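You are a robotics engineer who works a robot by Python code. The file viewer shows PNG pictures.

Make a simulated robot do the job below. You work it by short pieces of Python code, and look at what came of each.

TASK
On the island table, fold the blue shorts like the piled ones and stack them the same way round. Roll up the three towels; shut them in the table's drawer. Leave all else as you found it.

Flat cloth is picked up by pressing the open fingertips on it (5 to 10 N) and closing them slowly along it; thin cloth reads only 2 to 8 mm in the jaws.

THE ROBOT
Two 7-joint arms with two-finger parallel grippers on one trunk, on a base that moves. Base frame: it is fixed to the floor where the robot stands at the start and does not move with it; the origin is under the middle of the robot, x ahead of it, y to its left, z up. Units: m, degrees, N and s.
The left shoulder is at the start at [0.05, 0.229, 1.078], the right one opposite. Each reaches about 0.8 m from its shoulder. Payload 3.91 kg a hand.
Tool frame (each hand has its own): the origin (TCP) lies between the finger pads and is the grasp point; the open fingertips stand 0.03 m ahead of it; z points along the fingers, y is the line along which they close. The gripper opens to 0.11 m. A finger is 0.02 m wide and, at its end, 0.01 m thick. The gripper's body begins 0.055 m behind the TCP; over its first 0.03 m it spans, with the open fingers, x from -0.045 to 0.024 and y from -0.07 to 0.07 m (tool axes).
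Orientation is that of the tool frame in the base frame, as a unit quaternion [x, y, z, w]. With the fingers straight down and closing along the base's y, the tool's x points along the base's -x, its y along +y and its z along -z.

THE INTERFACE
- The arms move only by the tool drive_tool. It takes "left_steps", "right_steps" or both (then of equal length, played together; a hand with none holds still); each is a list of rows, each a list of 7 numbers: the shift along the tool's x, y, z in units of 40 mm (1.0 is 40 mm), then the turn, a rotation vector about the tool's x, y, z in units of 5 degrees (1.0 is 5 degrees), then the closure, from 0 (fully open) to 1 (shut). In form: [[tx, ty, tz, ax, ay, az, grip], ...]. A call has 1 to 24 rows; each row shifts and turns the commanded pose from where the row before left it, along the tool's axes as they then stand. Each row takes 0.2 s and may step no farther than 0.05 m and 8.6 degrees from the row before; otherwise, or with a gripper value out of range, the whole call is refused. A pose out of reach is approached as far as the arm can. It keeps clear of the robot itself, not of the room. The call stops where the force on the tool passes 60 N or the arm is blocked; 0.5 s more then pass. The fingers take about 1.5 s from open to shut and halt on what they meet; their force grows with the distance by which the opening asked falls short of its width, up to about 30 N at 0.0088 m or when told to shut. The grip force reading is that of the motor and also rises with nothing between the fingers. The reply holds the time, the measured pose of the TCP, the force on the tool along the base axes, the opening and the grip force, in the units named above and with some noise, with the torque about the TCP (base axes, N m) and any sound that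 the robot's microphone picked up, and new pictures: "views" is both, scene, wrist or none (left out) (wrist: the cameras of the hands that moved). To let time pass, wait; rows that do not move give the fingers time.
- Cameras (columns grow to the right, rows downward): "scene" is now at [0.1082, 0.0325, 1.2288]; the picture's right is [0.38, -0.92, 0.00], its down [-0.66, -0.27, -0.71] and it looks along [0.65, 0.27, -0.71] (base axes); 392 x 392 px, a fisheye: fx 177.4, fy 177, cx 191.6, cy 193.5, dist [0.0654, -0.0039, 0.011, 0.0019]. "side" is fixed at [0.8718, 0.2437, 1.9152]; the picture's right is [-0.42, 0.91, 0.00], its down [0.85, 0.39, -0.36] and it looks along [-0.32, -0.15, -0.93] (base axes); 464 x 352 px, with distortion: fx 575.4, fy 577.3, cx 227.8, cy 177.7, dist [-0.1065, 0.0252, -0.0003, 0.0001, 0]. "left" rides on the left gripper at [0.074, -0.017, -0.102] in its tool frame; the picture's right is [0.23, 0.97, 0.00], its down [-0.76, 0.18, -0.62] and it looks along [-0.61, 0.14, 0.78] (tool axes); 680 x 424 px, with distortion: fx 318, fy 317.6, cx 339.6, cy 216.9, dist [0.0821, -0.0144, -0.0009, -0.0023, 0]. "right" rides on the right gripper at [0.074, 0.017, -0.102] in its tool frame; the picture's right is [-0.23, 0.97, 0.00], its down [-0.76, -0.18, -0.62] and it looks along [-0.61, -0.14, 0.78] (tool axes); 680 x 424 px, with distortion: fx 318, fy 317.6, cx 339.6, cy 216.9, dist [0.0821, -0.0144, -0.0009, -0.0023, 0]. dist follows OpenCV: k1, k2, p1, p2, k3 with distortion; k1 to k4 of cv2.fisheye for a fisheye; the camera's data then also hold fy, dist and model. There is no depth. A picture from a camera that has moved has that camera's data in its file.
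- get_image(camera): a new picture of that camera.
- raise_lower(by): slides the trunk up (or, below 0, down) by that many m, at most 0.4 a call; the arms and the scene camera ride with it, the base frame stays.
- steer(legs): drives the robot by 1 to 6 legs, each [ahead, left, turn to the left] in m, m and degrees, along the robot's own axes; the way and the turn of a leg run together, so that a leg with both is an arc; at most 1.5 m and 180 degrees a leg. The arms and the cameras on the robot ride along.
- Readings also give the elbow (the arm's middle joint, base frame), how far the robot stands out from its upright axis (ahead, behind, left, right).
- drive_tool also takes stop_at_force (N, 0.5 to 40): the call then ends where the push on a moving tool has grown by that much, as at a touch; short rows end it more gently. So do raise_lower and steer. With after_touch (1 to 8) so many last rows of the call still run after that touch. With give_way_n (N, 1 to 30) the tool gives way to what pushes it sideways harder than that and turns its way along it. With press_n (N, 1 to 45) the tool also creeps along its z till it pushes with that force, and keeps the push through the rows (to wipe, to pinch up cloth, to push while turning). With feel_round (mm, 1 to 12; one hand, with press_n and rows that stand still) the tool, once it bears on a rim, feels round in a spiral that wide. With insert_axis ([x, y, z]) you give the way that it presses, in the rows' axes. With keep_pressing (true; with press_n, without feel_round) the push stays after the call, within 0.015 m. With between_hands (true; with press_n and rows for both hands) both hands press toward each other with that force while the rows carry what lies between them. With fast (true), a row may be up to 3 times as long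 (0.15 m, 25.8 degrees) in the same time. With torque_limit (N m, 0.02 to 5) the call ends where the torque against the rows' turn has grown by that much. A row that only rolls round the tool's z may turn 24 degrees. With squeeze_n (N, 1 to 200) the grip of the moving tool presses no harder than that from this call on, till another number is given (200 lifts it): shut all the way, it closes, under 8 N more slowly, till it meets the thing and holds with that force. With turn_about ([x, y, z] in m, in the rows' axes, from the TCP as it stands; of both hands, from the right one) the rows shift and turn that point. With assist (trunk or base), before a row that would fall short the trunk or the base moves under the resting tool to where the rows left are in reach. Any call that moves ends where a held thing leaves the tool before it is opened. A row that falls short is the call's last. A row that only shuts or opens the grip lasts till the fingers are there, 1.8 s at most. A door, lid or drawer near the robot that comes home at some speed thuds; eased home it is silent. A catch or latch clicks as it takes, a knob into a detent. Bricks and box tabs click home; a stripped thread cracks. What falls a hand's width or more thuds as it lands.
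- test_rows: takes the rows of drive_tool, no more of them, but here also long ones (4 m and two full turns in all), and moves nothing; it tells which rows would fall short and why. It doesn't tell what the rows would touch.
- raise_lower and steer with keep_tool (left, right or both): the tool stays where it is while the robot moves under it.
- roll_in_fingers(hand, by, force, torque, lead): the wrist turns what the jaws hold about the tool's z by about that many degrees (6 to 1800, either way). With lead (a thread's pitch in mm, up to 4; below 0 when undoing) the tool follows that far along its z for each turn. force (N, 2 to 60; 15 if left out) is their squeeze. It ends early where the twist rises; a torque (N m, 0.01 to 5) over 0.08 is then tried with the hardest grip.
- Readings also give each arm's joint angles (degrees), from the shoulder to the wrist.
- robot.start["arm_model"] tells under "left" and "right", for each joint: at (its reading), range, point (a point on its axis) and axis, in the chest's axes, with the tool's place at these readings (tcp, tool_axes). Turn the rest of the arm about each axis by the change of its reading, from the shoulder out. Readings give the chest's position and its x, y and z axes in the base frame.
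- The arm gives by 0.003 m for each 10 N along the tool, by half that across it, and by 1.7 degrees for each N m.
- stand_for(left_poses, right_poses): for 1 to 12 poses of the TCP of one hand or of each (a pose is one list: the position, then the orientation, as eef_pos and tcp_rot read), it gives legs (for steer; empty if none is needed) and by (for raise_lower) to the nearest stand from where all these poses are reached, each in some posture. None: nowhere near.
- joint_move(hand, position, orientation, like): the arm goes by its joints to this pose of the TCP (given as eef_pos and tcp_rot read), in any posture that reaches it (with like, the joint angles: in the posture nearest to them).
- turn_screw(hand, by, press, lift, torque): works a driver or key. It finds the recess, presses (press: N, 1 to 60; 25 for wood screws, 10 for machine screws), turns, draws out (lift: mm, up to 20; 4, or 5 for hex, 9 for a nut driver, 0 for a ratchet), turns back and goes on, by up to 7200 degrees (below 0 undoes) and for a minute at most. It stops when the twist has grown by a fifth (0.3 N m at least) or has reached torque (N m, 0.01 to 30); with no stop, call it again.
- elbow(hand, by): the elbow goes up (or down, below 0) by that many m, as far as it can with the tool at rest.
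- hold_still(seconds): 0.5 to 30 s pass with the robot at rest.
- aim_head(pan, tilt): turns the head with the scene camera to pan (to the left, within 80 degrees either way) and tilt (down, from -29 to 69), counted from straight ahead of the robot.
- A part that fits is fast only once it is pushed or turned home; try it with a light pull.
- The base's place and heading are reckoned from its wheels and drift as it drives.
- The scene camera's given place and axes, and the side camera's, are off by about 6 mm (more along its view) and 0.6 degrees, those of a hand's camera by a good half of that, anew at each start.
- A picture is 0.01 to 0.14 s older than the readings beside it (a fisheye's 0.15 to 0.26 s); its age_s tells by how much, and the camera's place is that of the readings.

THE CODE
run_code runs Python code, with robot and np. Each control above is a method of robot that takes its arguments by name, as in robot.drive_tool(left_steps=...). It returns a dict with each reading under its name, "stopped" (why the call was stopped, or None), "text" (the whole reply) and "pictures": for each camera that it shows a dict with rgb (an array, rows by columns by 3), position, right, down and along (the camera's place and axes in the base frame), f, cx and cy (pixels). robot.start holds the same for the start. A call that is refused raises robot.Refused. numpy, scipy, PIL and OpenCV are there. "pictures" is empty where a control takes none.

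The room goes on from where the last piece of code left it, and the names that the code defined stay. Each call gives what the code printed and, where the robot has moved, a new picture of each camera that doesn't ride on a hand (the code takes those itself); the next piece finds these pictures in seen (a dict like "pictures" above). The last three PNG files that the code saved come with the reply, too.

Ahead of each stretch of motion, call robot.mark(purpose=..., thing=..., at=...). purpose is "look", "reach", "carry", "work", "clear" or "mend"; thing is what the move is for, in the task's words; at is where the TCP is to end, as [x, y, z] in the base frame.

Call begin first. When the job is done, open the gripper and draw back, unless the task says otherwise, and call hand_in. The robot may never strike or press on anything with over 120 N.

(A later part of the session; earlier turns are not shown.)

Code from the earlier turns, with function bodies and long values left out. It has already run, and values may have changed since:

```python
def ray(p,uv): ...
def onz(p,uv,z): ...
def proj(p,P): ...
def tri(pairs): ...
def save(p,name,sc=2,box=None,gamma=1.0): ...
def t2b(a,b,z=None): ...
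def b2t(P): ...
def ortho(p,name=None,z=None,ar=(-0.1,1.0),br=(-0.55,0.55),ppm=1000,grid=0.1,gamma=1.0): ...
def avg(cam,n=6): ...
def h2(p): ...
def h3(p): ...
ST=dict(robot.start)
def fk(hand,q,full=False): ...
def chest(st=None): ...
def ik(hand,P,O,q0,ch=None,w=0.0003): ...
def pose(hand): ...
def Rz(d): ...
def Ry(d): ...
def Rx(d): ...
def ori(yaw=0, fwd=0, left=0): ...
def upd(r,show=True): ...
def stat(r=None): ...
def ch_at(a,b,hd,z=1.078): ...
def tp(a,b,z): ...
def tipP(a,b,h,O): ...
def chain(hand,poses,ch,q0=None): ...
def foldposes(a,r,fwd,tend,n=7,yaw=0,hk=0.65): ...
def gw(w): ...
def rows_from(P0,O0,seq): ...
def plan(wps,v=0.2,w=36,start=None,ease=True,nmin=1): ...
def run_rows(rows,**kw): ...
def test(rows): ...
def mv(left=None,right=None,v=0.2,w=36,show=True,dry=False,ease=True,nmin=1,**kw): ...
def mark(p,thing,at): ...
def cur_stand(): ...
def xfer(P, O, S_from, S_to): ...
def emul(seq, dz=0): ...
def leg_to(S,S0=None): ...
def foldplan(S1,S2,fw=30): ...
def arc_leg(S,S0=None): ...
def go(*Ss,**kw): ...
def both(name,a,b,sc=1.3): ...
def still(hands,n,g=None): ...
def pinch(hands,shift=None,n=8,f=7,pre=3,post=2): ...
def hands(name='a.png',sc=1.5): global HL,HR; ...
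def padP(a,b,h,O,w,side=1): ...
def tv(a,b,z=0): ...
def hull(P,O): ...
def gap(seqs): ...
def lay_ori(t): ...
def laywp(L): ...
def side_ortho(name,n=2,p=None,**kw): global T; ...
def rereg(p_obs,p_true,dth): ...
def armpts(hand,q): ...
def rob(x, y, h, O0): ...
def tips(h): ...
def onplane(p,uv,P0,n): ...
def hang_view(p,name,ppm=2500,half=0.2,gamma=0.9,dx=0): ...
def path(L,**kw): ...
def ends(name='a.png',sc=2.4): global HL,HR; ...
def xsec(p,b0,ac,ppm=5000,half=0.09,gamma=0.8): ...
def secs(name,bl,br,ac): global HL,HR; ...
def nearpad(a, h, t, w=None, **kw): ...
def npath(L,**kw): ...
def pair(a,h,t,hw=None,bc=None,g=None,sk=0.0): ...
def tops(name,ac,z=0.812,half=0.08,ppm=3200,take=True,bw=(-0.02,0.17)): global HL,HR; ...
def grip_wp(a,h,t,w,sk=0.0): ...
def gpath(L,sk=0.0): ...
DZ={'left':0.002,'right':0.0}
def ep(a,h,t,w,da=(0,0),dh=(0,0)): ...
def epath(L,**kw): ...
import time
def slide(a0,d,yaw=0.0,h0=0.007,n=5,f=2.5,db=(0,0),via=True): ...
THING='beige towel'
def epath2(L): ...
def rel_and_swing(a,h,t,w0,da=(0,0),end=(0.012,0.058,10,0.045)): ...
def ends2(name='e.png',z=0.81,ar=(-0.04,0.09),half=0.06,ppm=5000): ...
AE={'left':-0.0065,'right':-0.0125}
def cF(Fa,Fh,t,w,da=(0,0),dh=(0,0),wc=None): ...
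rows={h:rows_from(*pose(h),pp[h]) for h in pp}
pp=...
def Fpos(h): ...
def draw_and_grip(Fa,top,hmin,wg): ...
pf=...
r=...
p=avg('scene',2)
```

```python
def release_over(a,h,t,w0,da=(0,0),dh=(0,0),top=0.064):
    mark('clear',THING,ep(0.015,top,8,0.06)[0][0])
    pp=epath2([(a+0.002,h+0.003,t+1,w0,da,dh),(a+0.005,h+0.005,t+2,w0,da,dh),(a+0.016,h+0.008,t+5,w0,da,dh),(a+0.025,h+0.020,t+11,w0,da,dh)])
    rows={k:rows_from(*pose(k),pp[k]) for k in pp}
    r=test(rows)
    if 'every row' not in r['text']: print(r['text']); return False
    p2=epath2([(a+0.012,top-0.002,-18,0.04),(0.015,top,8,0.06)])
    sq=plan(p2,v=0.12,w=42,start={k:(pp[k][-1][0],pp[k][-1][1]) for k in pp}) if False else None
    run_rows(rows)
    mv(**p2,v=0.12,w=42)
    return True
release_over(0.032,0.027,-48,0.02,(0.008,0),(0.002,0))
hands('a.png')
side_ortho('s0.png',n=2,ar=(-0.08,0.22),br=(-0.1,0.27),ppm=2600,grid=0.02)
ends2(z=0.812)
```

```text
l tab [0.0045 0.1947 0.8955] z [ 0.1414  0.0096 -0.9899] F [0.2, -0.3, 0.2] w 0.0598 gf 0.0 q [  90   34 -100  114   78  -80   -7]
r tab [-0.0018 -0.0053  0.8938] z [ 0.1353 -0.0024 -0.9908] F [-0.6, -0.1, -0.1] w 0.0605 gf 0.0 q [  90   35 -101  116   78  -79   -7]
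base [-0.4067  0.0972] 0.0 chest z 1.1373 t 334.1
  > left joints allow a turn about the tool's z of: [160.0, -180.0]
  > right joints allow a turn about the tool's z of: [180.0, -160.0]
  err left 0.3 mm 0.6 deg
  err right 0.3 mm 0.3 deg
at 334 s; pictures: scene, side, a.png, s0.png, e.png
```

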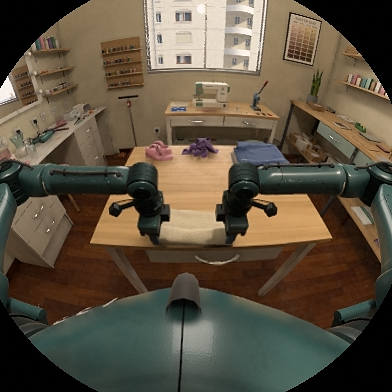

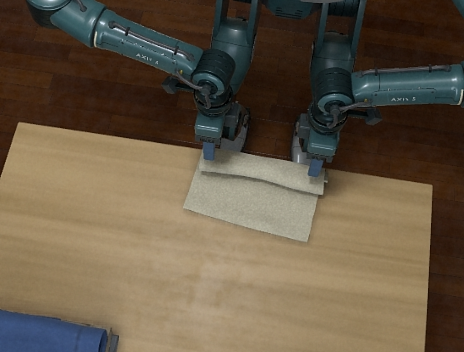

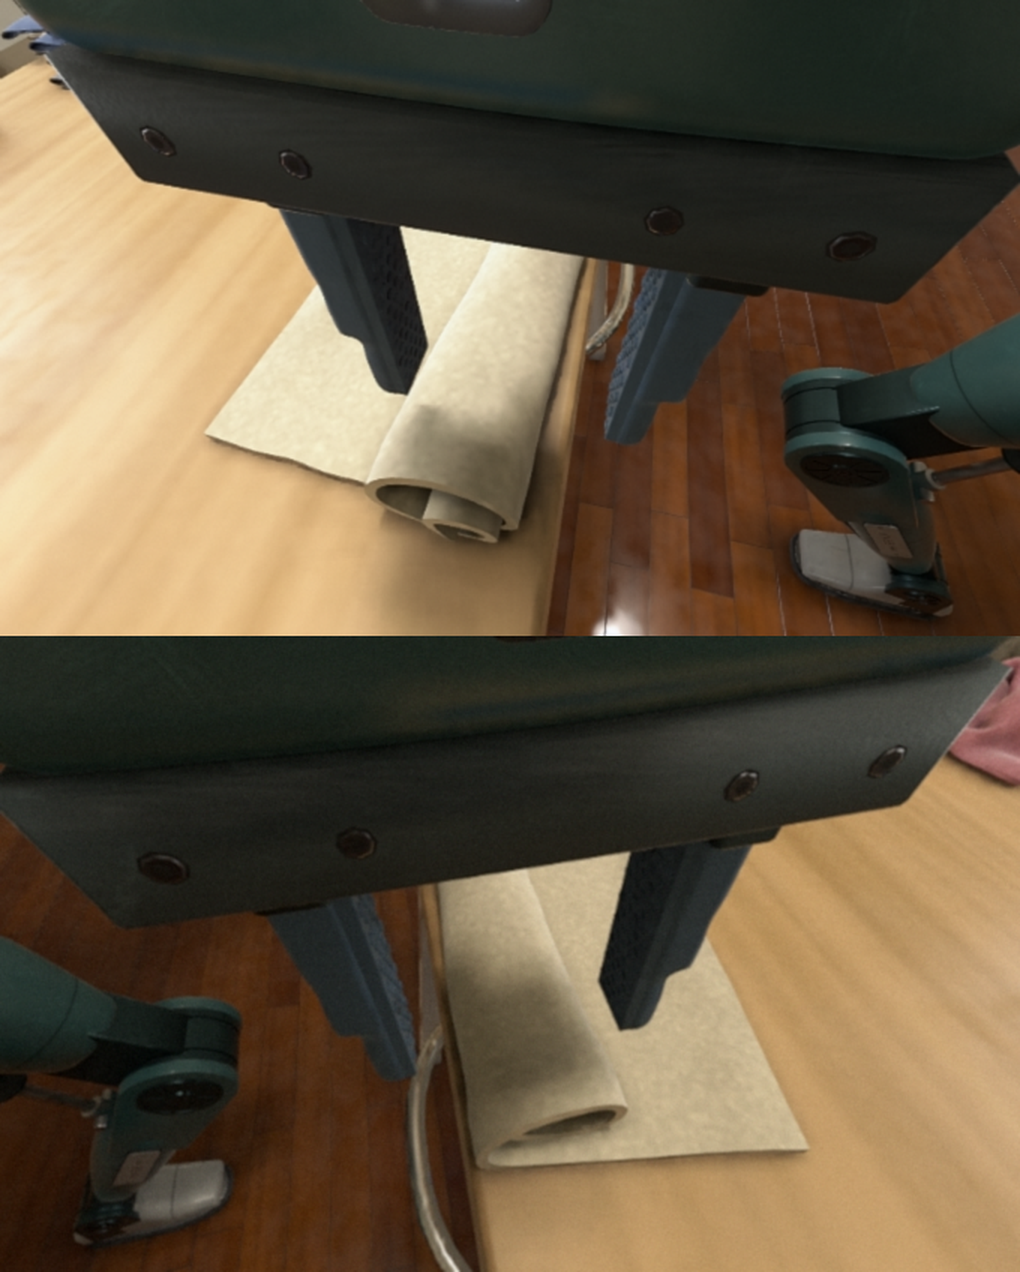

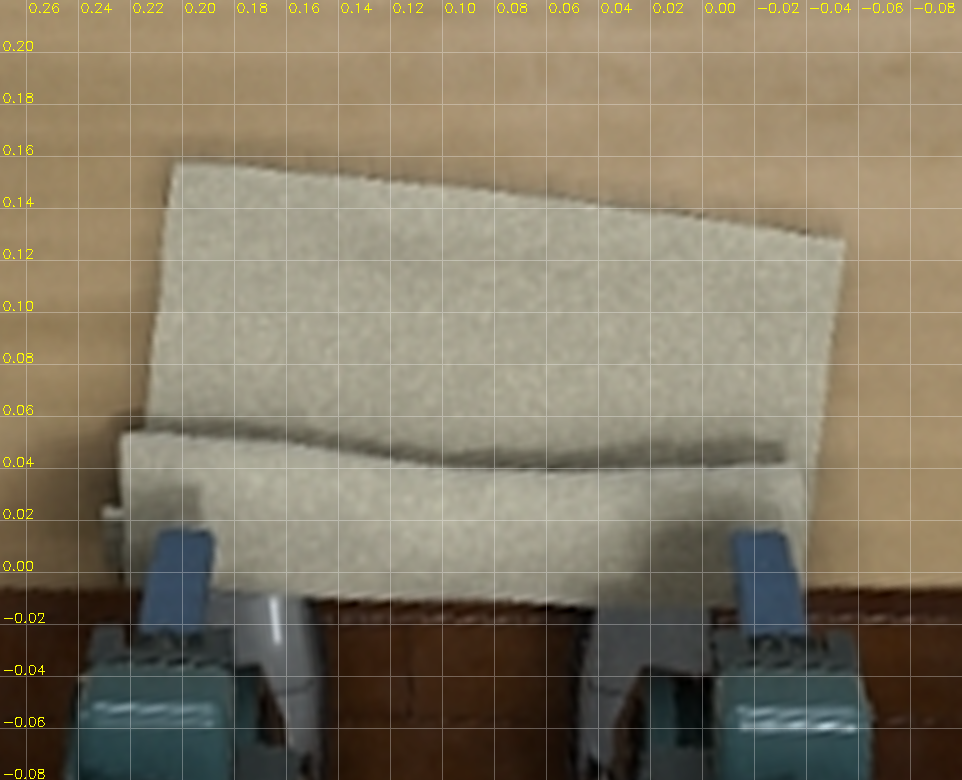

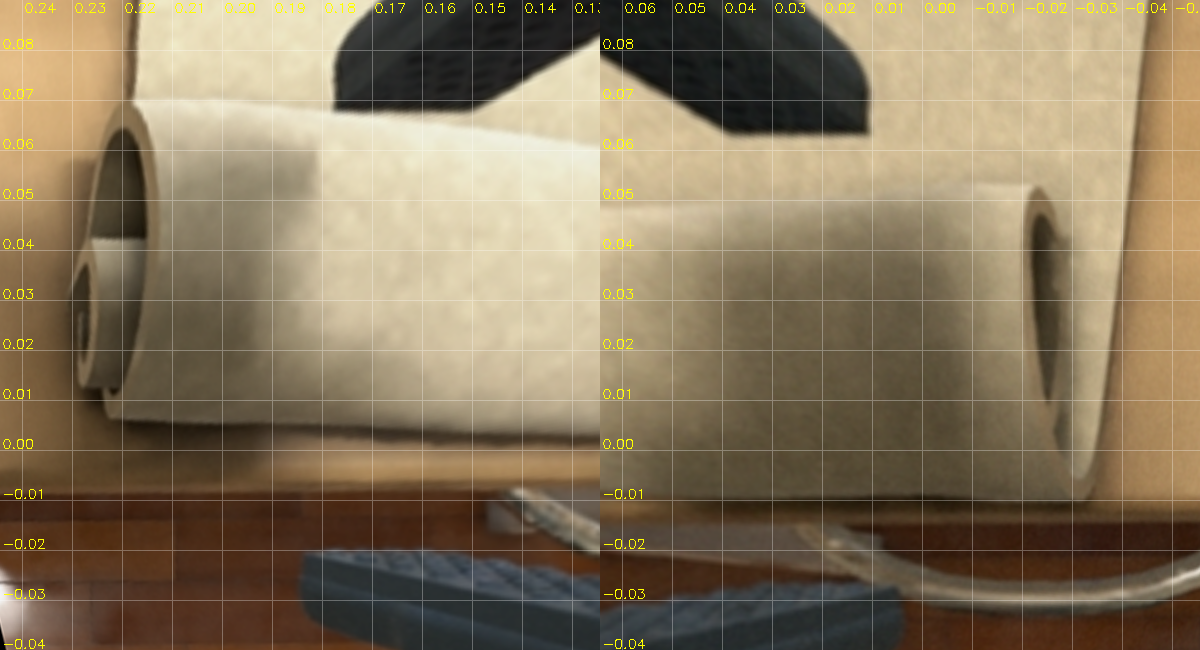

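```python
BC=0.097; HWt=0.097
ok=draw_and_grip((0.012+0.027,0.003+0.027),0.032,0.013,0.015)
hands('a.png')
side_ortho('s0.png',n=2,ar=(-0.08,0.22),br=(-0.1,0.27),ppm=2000,grid=0.02)
```

```text
7 rows: every row is in reach
  err left 8.6 mm 0.2 deg
  err right 8.7 mm 0.4 deg
touch True [0.0186 0.019 ] [1.6, -0.5, 1.2] [-2.6, 2.1, 2.5]
drawn [1.9, -0.5, 1.4] [-2.7, 2.5, 0.0]
l tab [-0.0359  0.1932  0.8245] z [ 0.9156  0.0026 -0.4022] F [1.6, -0.8, 2.1] w 0.0115 gf 30.4 q [  65   27 -124  127  -16 -104   27]
r tab [-0.0421  0.0005  0.8217] z [ 0.9155 -0.0051 -0.4024] F [-3.6, 3.2, 0.9] w 0.0048 gf 5.3 q [  64   27 -124  127  -18 -105   27]
base [-0.4067  0.0972] 0.0 chest z 1.1375 t 345.0
at 345 s; pictures: scene, side, a.png, s0.png
```

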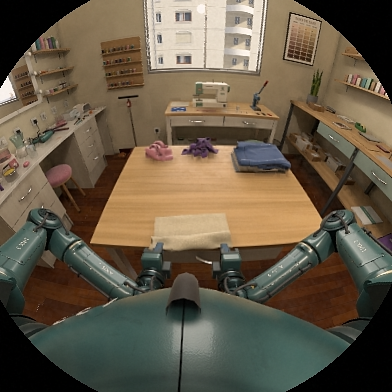

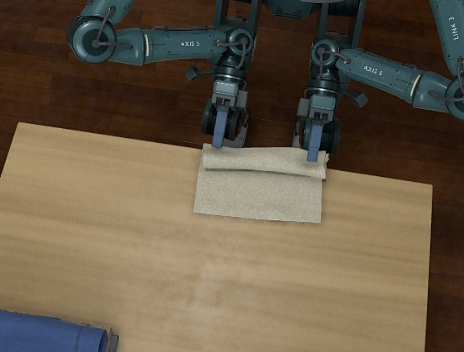

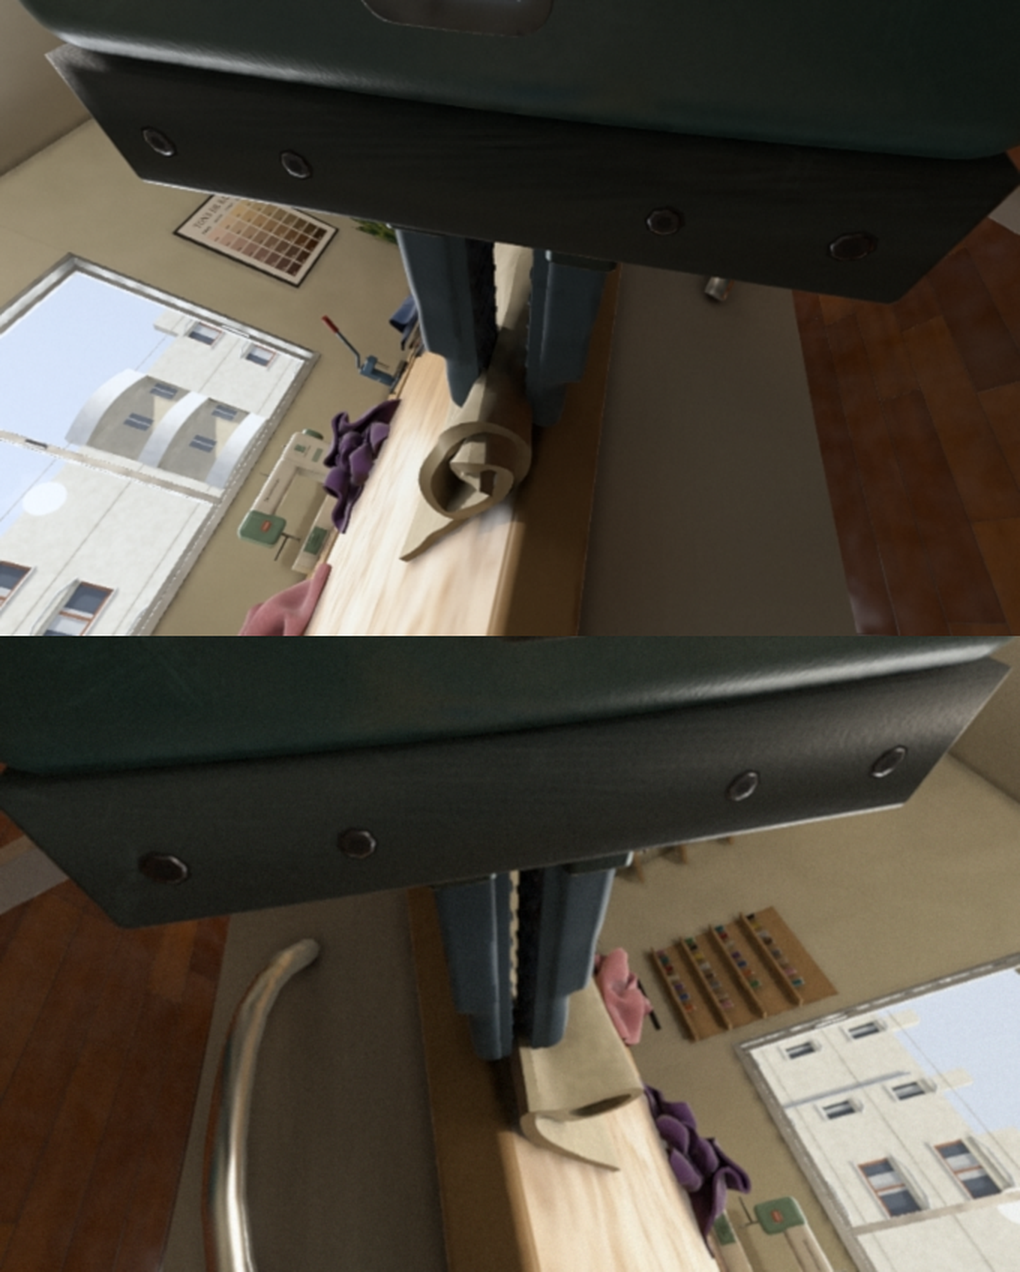

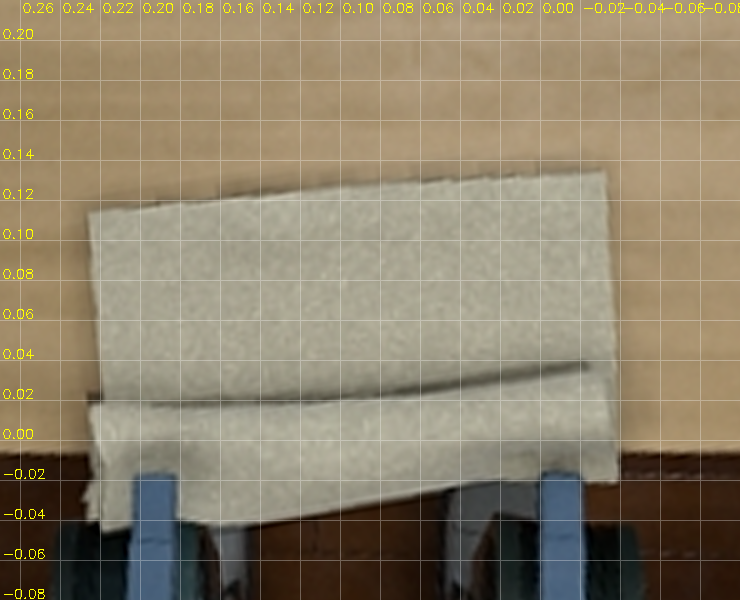

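```python
mark('mend',THING,ep(-0.002,0.008,66,0)[1][0])
R=lambda *x: ep(*x)[1]
r=mv(right=[R(-0.026,0.010,66,0)],v=0.06,show=False)
print(ST['right_grip_width'],ST['right_grip_force'])
r=mv(right=[R(-0.026,0.015,66,0.04),R(-0.016,0.016,66,0.044),R(0.0,0.014,66,0.042)],v=0.06,show=False)
r=mv(right=[R(-0.002,0.009,66,0)],nmin=4)
hands('a.png')
side_ortho('s0.png',n=2,ar=(-0.08,0.22),br=(-0.1,0.27),ppm=2000,grid=0.02)
```

```text
0.0045 5.4
l tab [-0.036   0.1932  0.8245] z [ 0.9156  0.0026 -0.4022] F [1.7, -0.6, 2.3] w 0.0115 gf 30.0 q [  65   27 -124  127  -16 -104   27]
r tab [-0.0417  0.0006  0.8221] z [ 0.9178  0.0004 -0.3969] F [-2.2, 3.5, 4.5] w 0.0106 gf 28.1 q [  55   32 -115  127  -24 -101   18]
base [-0.4067  0.0972] 0.0 chest z 1.1366 t 349.7
  > right joints allow a turn about the tool's z of: [200.0, -230.0]
  err right 1.1 mm 0.6 deg
at 350 s; pictures: scene, side, a.png, s0.png
```

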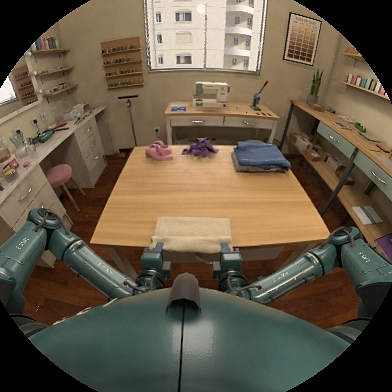

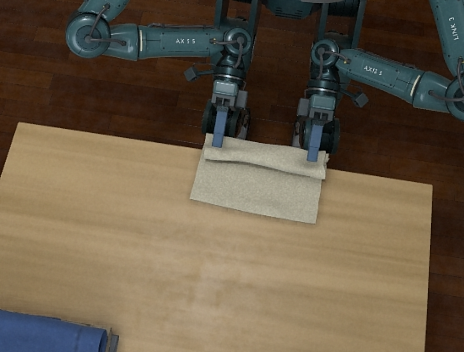

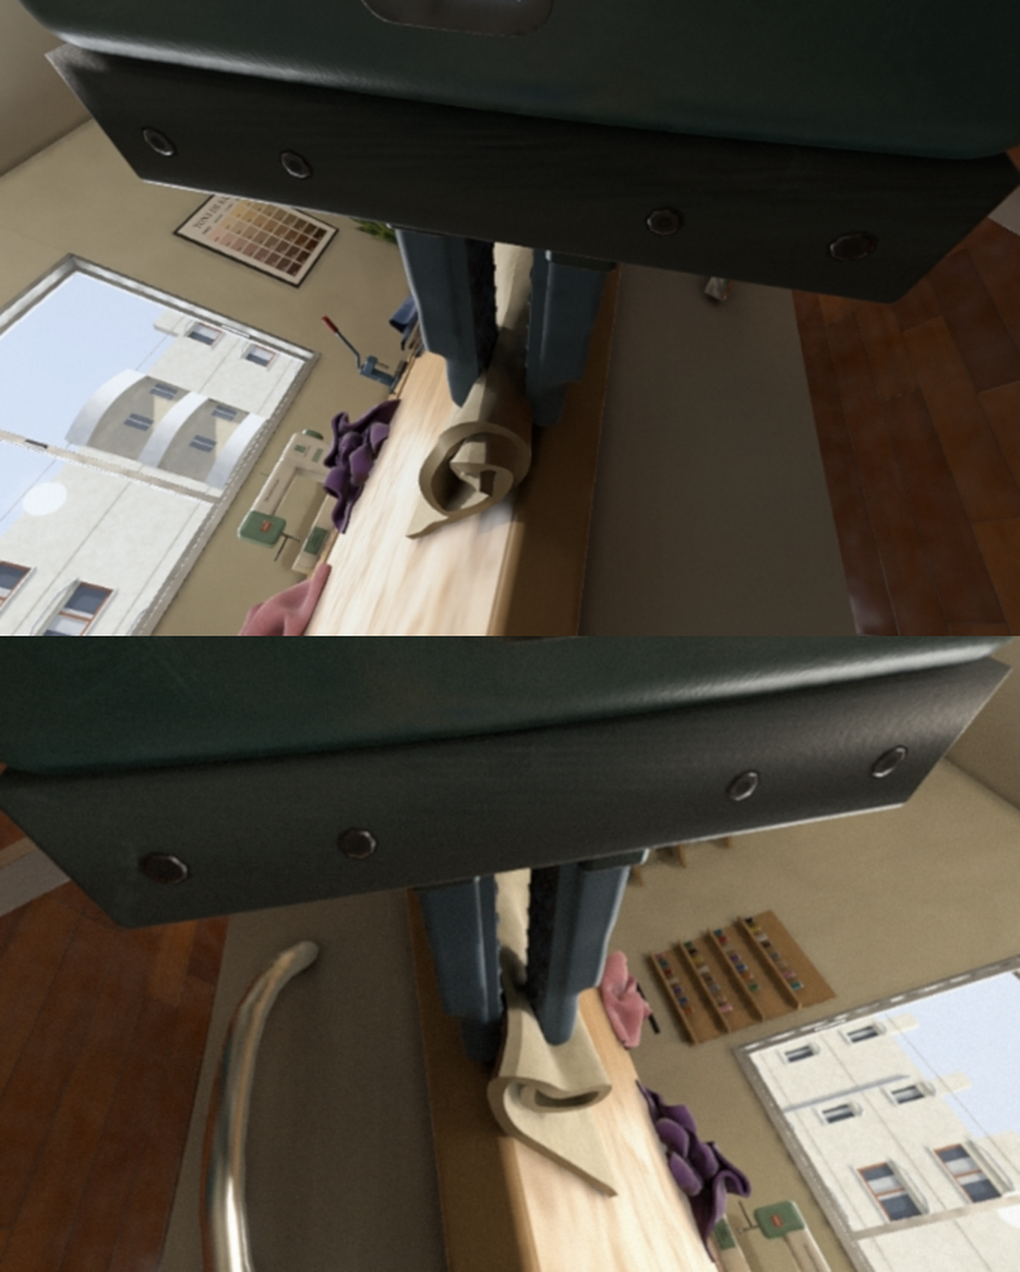

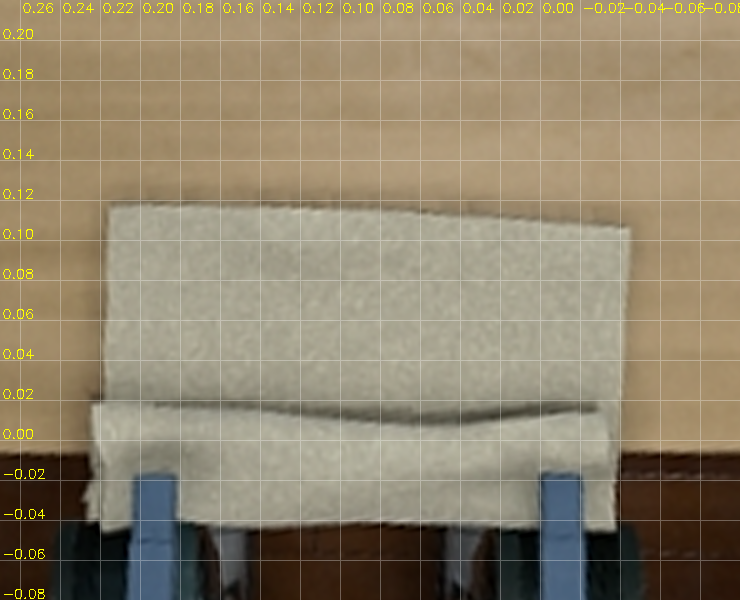

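```python
pf=epath2([(0.002,0.025,40,0,(0,0),(0.002,0)),(0.007,0.037,0,0,(0,0),(0.004,0)),(0.015,0.036,-36,0,(0.0,0),(0.004,0)),(0.037,0.029,-48,0,(0.002,0),(0.001,0))])
r=mv(**pf,dry=True,w=42)
if 'every row' in r['text']:
    mark('work',THING,pf['left'][-1][0])
    r=mv(**pf,w=42)
hands('a.png')
p=avg('scene',2); save(p,'sc.png',8,box=(140,195,250,265),gamma=0.8)
side_ortho('s0.png',n=2,ar=(-0.08,0.22),br=(-0.1,0.27),ppm=2600,grid=0.02)
```

```text
15 rows: every row is in reach
l tab [0.0547 0.194  0.8521] z [-0.7434  0.0031 -0.6688] F [-0.8, -1.2, 0.8] w 0.0109 gf 28.4 q [  76    5  -95   38  113 -115  -54]
r tab [ 0.0464 -0.0003  0.8474] z [-0.7471  0.0004 -0.6647] F [1.3, -1.6, 1.4] w 0.009 gf 23.4 q [  76    8  -97   42  115 -113  -52]
base [-0.4067  0.0972] 0.0 chest z 1.1367 t 353.1
  > left joints allow a turn about the tool's z of: [110.0, -230.0]
  > right joints allow a turn about the tool's z of: [230.0, -120.0]
  err left 0.1 mm 0.2 deg
  err right 1.7 mm 0.4 deg
at 353 s; pictures: scene, side, a.png, sc.png, s0.png
```

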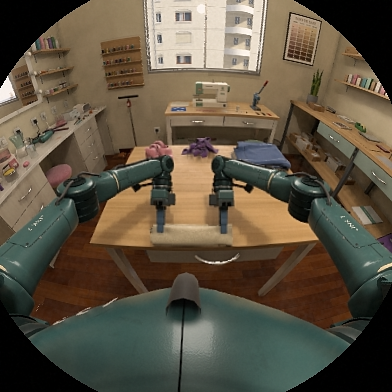

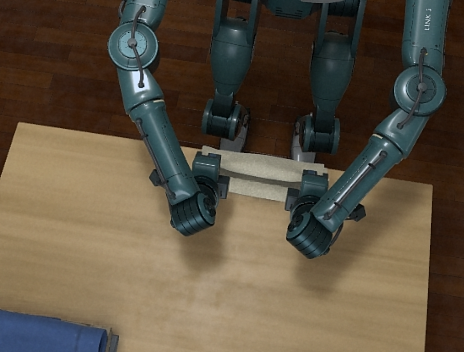

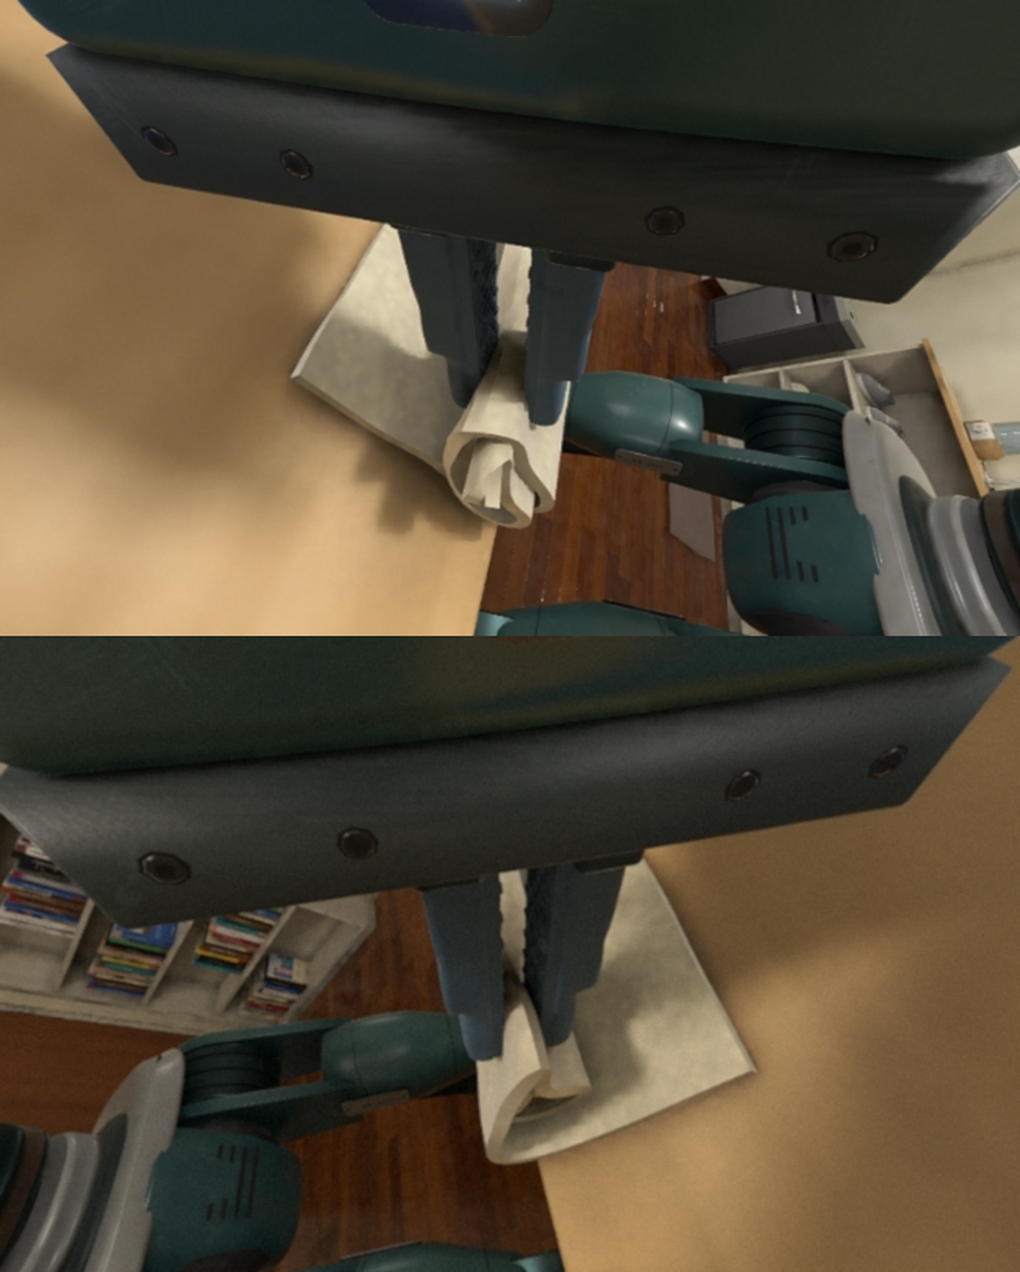

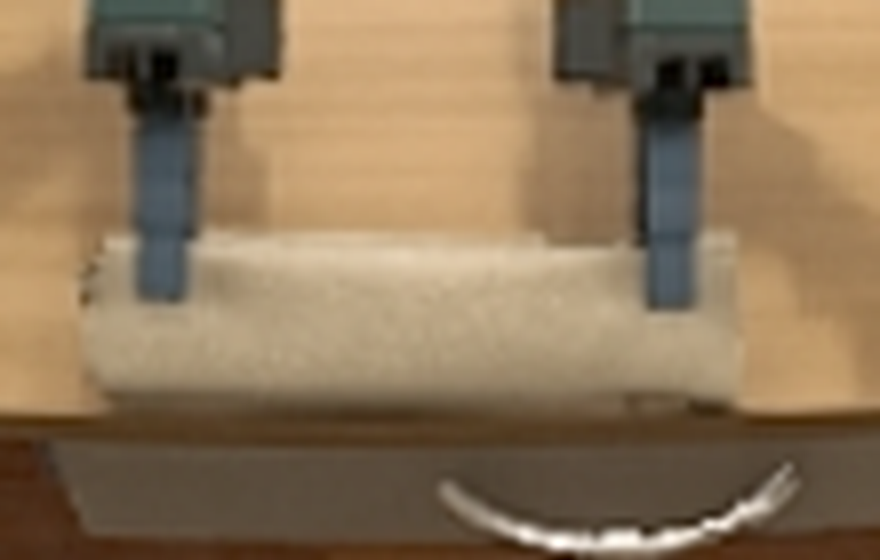

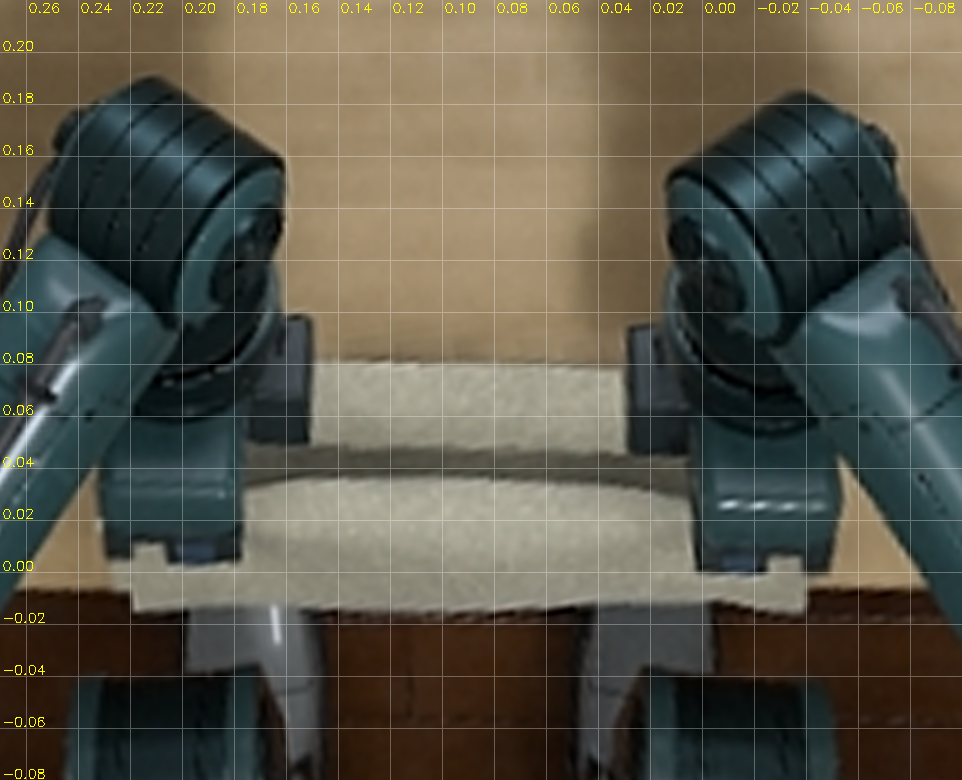

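```python
release_over(0.039,0.029,-48,0.024,(0.002,0),(0.001,0),top=0.068)
hands('a.png')
side_ortho('s0.png',n=2,ar=(-0.08,0.16),br=(-0.1,0.27),ppm=2600,grid=0.02)
ends2(z=0.814)
```

```text
l tab [0.0046 0.194  0.8999] z [ 0.1412 -0.0005 -0.99  ] F [0.4, -0.5, 0.3] w 0.0602 gf 0.0 q [ 90  34 -99 114  78 -80  -8]
r tab [-0.0019 -0.0006  0.8972] z [ 0.1341 -0.0006 -0.991 ] F [-0.4, 0.1, -0.2] w 0.0605 gf 0.0 q [  91   35 -100  116   78  -80   -7]
base [-0.4067  0.0972] 0.0 chest z 1.136 t 356.5
  > left joints allow a turn about the tool's z of: [160.0, -180.0]
  > right joints allow a turn about the tool's z of: [180.0, -160.0]
  err left 0.3 mm 0.1 deg
  err right 0.8 mm 0.4 deg
at 357 s; pictures: scene, side, a.png, s0.png, e.png
```

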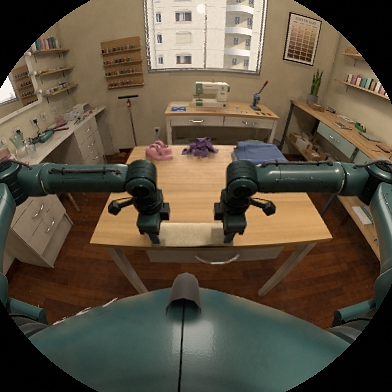

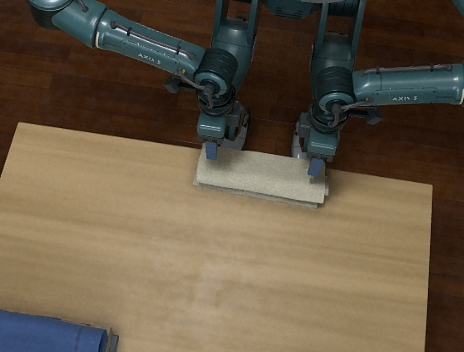

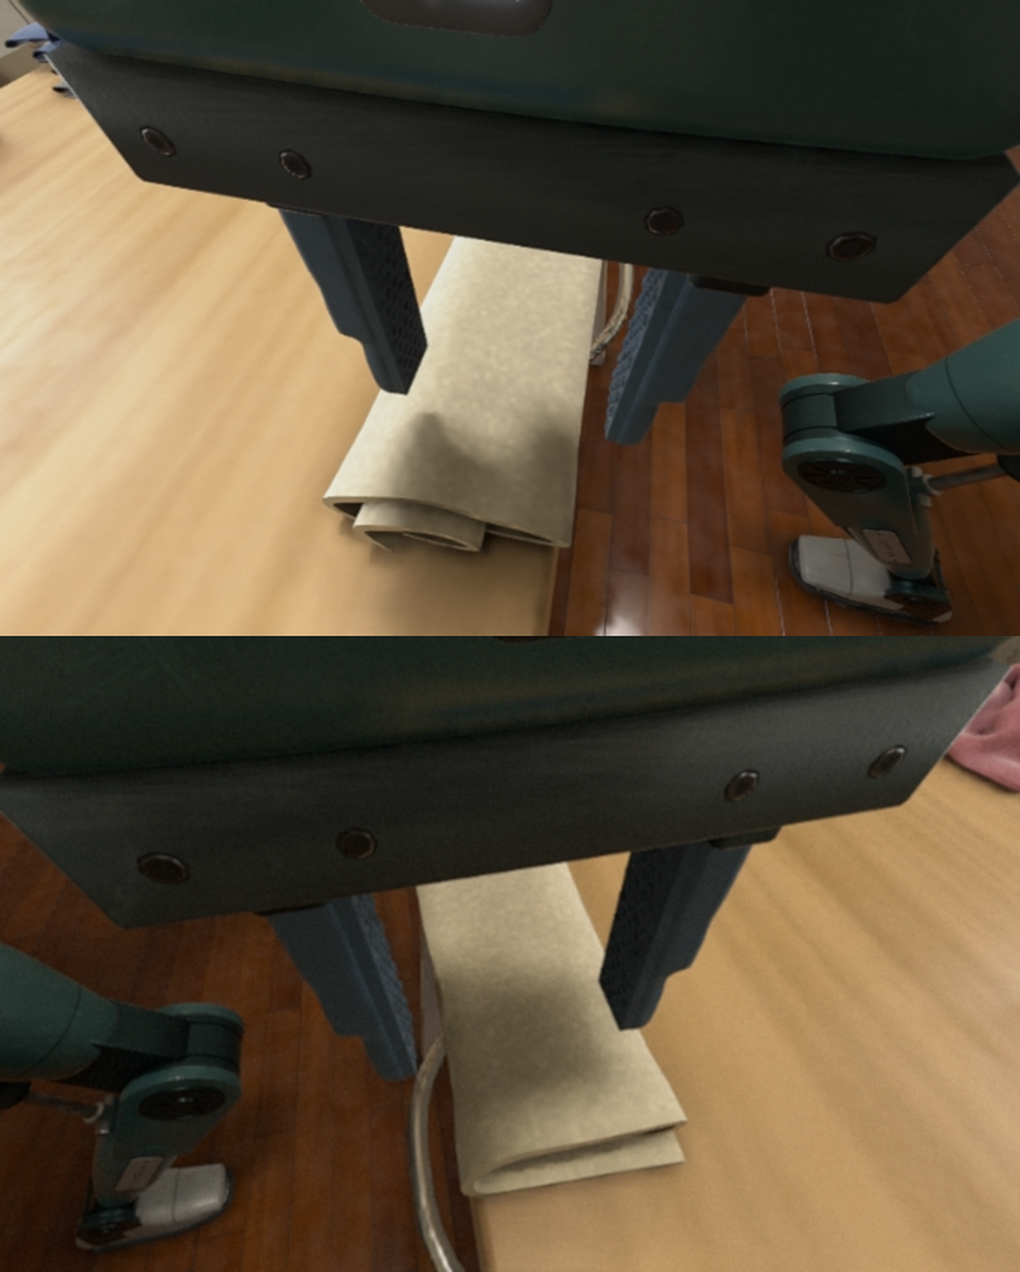

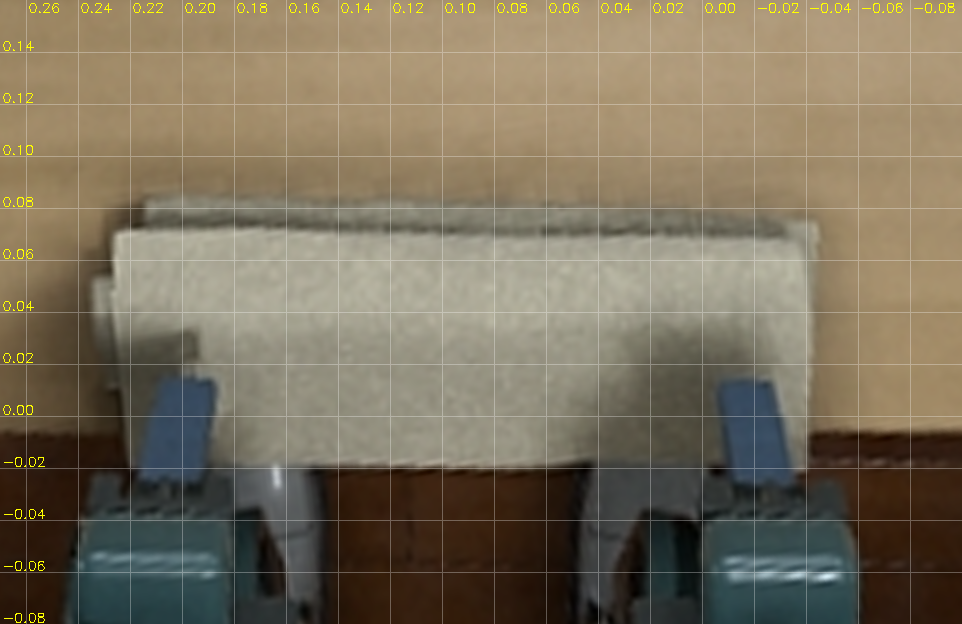

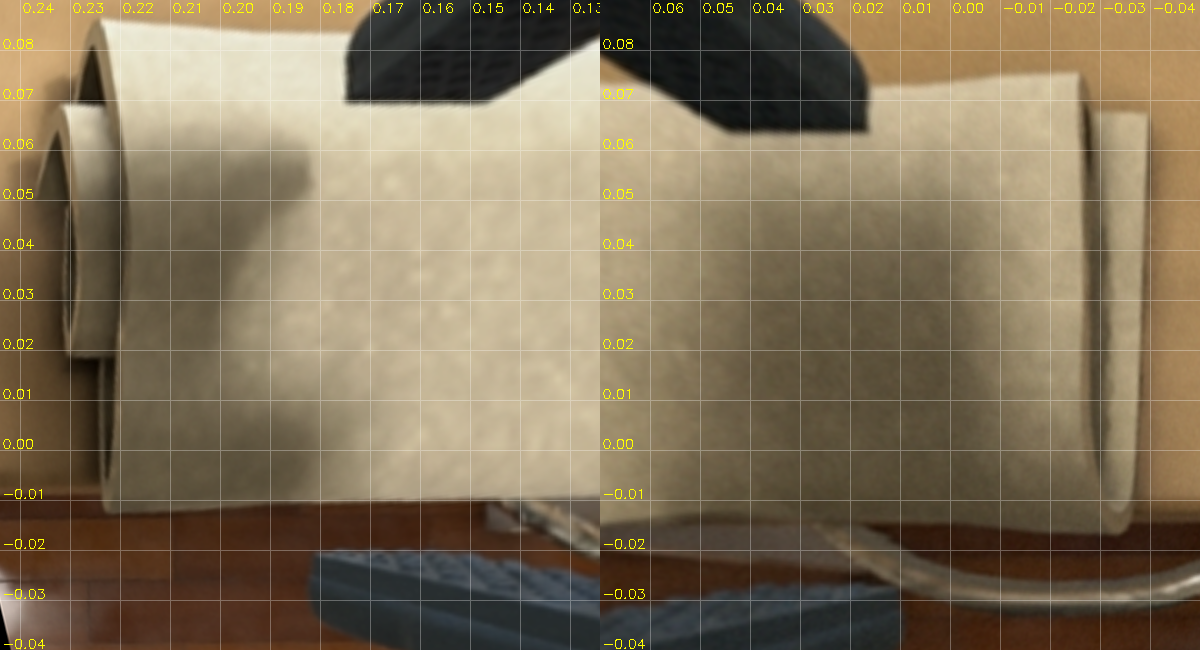

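```python
def draw_and_grip(Fa,top,hmin,wg,f=3.0,purpose=None):
    """upper fingers on the roll at Fa (left, right), draw it over the edge, shut"""
    m=max(Fa); t=52 if m<0.03 else (50 if m<0.048 else 45)
    w=float(np.clip((m+0.009)/np.cos(np.radians(t)),0.05,0.105))
    dA=(Fa[0]-m,Fa[1]-m)
    c0=cF(m,top+0.012,t,w,dA)
    pa=epath2([(c0[0]-0.002,max(0.04,c0[1]+0.032),t-17,w*0.9,dA),c0,cF(m,hmin+0.010,t,w,dA)])
    r=mv(**pa,dry=True,w=42)
    if 'every row' not in r['text']: return False
    mark(purpose or 'reach',THING,pa['left'][-1][0])
    mv(**pa,w=42,v=0.1,show=False)
    f0={h:ST[h+'_contact_force'][2] for h in ('left','right')}
    tgt=epath2([cF(m,hmin-0.003,t,w,dA)])
    r=mv(**tgt,v=0.02,ease=False,stop_at_force=f,show=False)
    if r['stopped']:
        for h in ('left','right'):
            if ST[h+'_contact_force'][2]-f0[h]<0.9 and h not in r['stopped']:
                mv(**{h:tgt[h]},v=0.02,ease=False,stop_at_force=f-0.5,show=False)
    Fh=np.array([Fpos(h)[2] for h in ('left','right')]); print('touch',r['stopped'] is not None,np.round(Fh,4),ST['left_contact_force'],ST['right_contact_force'])
    fh=Fh.mean()-0.0018; dH=tuple(Fh-Fh.mean())
    mark(purpose or 'work',THING,ep(0.0,0.006,66,0)[0][0])
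    pc=epath2([cF(m-0.004,fh,t,w,dA,dH),cF(0.004,fh-0.0005,t+4,w,(0,0),dH)])
    mv(**pc,v=0.06,nmin=3,show=False)
    print('drawn',ST['left_contact_force'],ST['right_contact_force'])
    n=max(3,int(np.ceil((w-wg)/0.015)))
    W=[]
    for i in range(1,n+1):
        k=i/n; wi=w+(wg-w)*k
        W.append(cF(0.004-0.003*k,fh+0.001+(max(wg,0.011)+0.001-fh)*k,t+4+(66-t-4)*min(1,k*1.2),wi,dh=tuple(np.array(dH)*(1-k)),wc=wi+0.005*(i<n)))
    W.append(W[-1][:3]+(0,)+W[-1][4:])
    pp=epath2(W)
    run_rows({h:rows_from(*pose(h),pp[h]) for h in pp}); stat()
    return True
BC=0.096; HWt=0.098
ok=draw_and_grip((0.016,0.017),0.02,0.006,0.008,purpose='mend')
if ok and min(ST['left_grip_width'],ST['right_grip_width'])>0.002:
    p2=epath([(0.005,0.04,62,0),(0.06,0.13,52,0),(0.15,0.22,42,0),(0.225,0.275,35,0)])
    r=mv(**p2,dry=True)
    if 'every row' in r['text']:
        mark('mend',THING,p2['left'][-1][0])
        r=mv(**p2,v=0.18)
time.sleep(1.0)
p=avg('scene',2); save(p,'sc.png',7,box=(140,100,255,220),gamma=0.7)
hands('a.png')
```

```text
7 rows: every row is in reach
touch True [0.0064 0.0072] [1.4, 0.0, 2.9] [-2.4, 2.6, 2.6]
drawn [2.0, -0.4, 3.2] [-2.2, 2.7, 2.2]
l tab [-0.034   0.1946  0.8228] z [ 0.9109  0.0022 -0.4126] F [1.7, -0.6, 0.6] w 0.0045 gf 30.6 q [  67   26 -125  127  -14 -104   28]
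r tab [-0.0403 -0.0021  0.8207] z [ 0.9097  0.0017 -0.4153] F [-3.3, 3.1, 0.7] w 0.0048 gf 26.1 q [  65   28 -125  127  -16 -104   28]
base [-0.4067  0.0972] 0.0 chest z 1.1376 t 363.3
11 rows: every row is in reach
l tab [0.2005 0.1929 1.1021] z [ 0.5793 -0.0017 -0.8151] F [0.8, -0.8, -0.2] w 0.0042 gf 30.7 q [ 98  24 -80  83  66 -85 -32]
r tab [ 0.1946 -0.0013  1.1   ] z [ 0.5806 -0.0005 -0.8142] F [-2.0, 1.7, -0.3] w 0.0048 gf 26.7 q [ 98  26 -81  86  66 -85 -31]
base [-0.4067  0.0972] 0.0 chest z 1.1374 t 366.3
  > left joints allow a turn about the tool's z of: [140.0, -260.0]
  > right joints allow a turn about the tool's z of: [260.0, -140.0]
  err left 1.4 mm 0.4 deg
  err right 1.1 mm 0.5 deg
at 368 s; pictures: scene, side, sc.png, a.png
```

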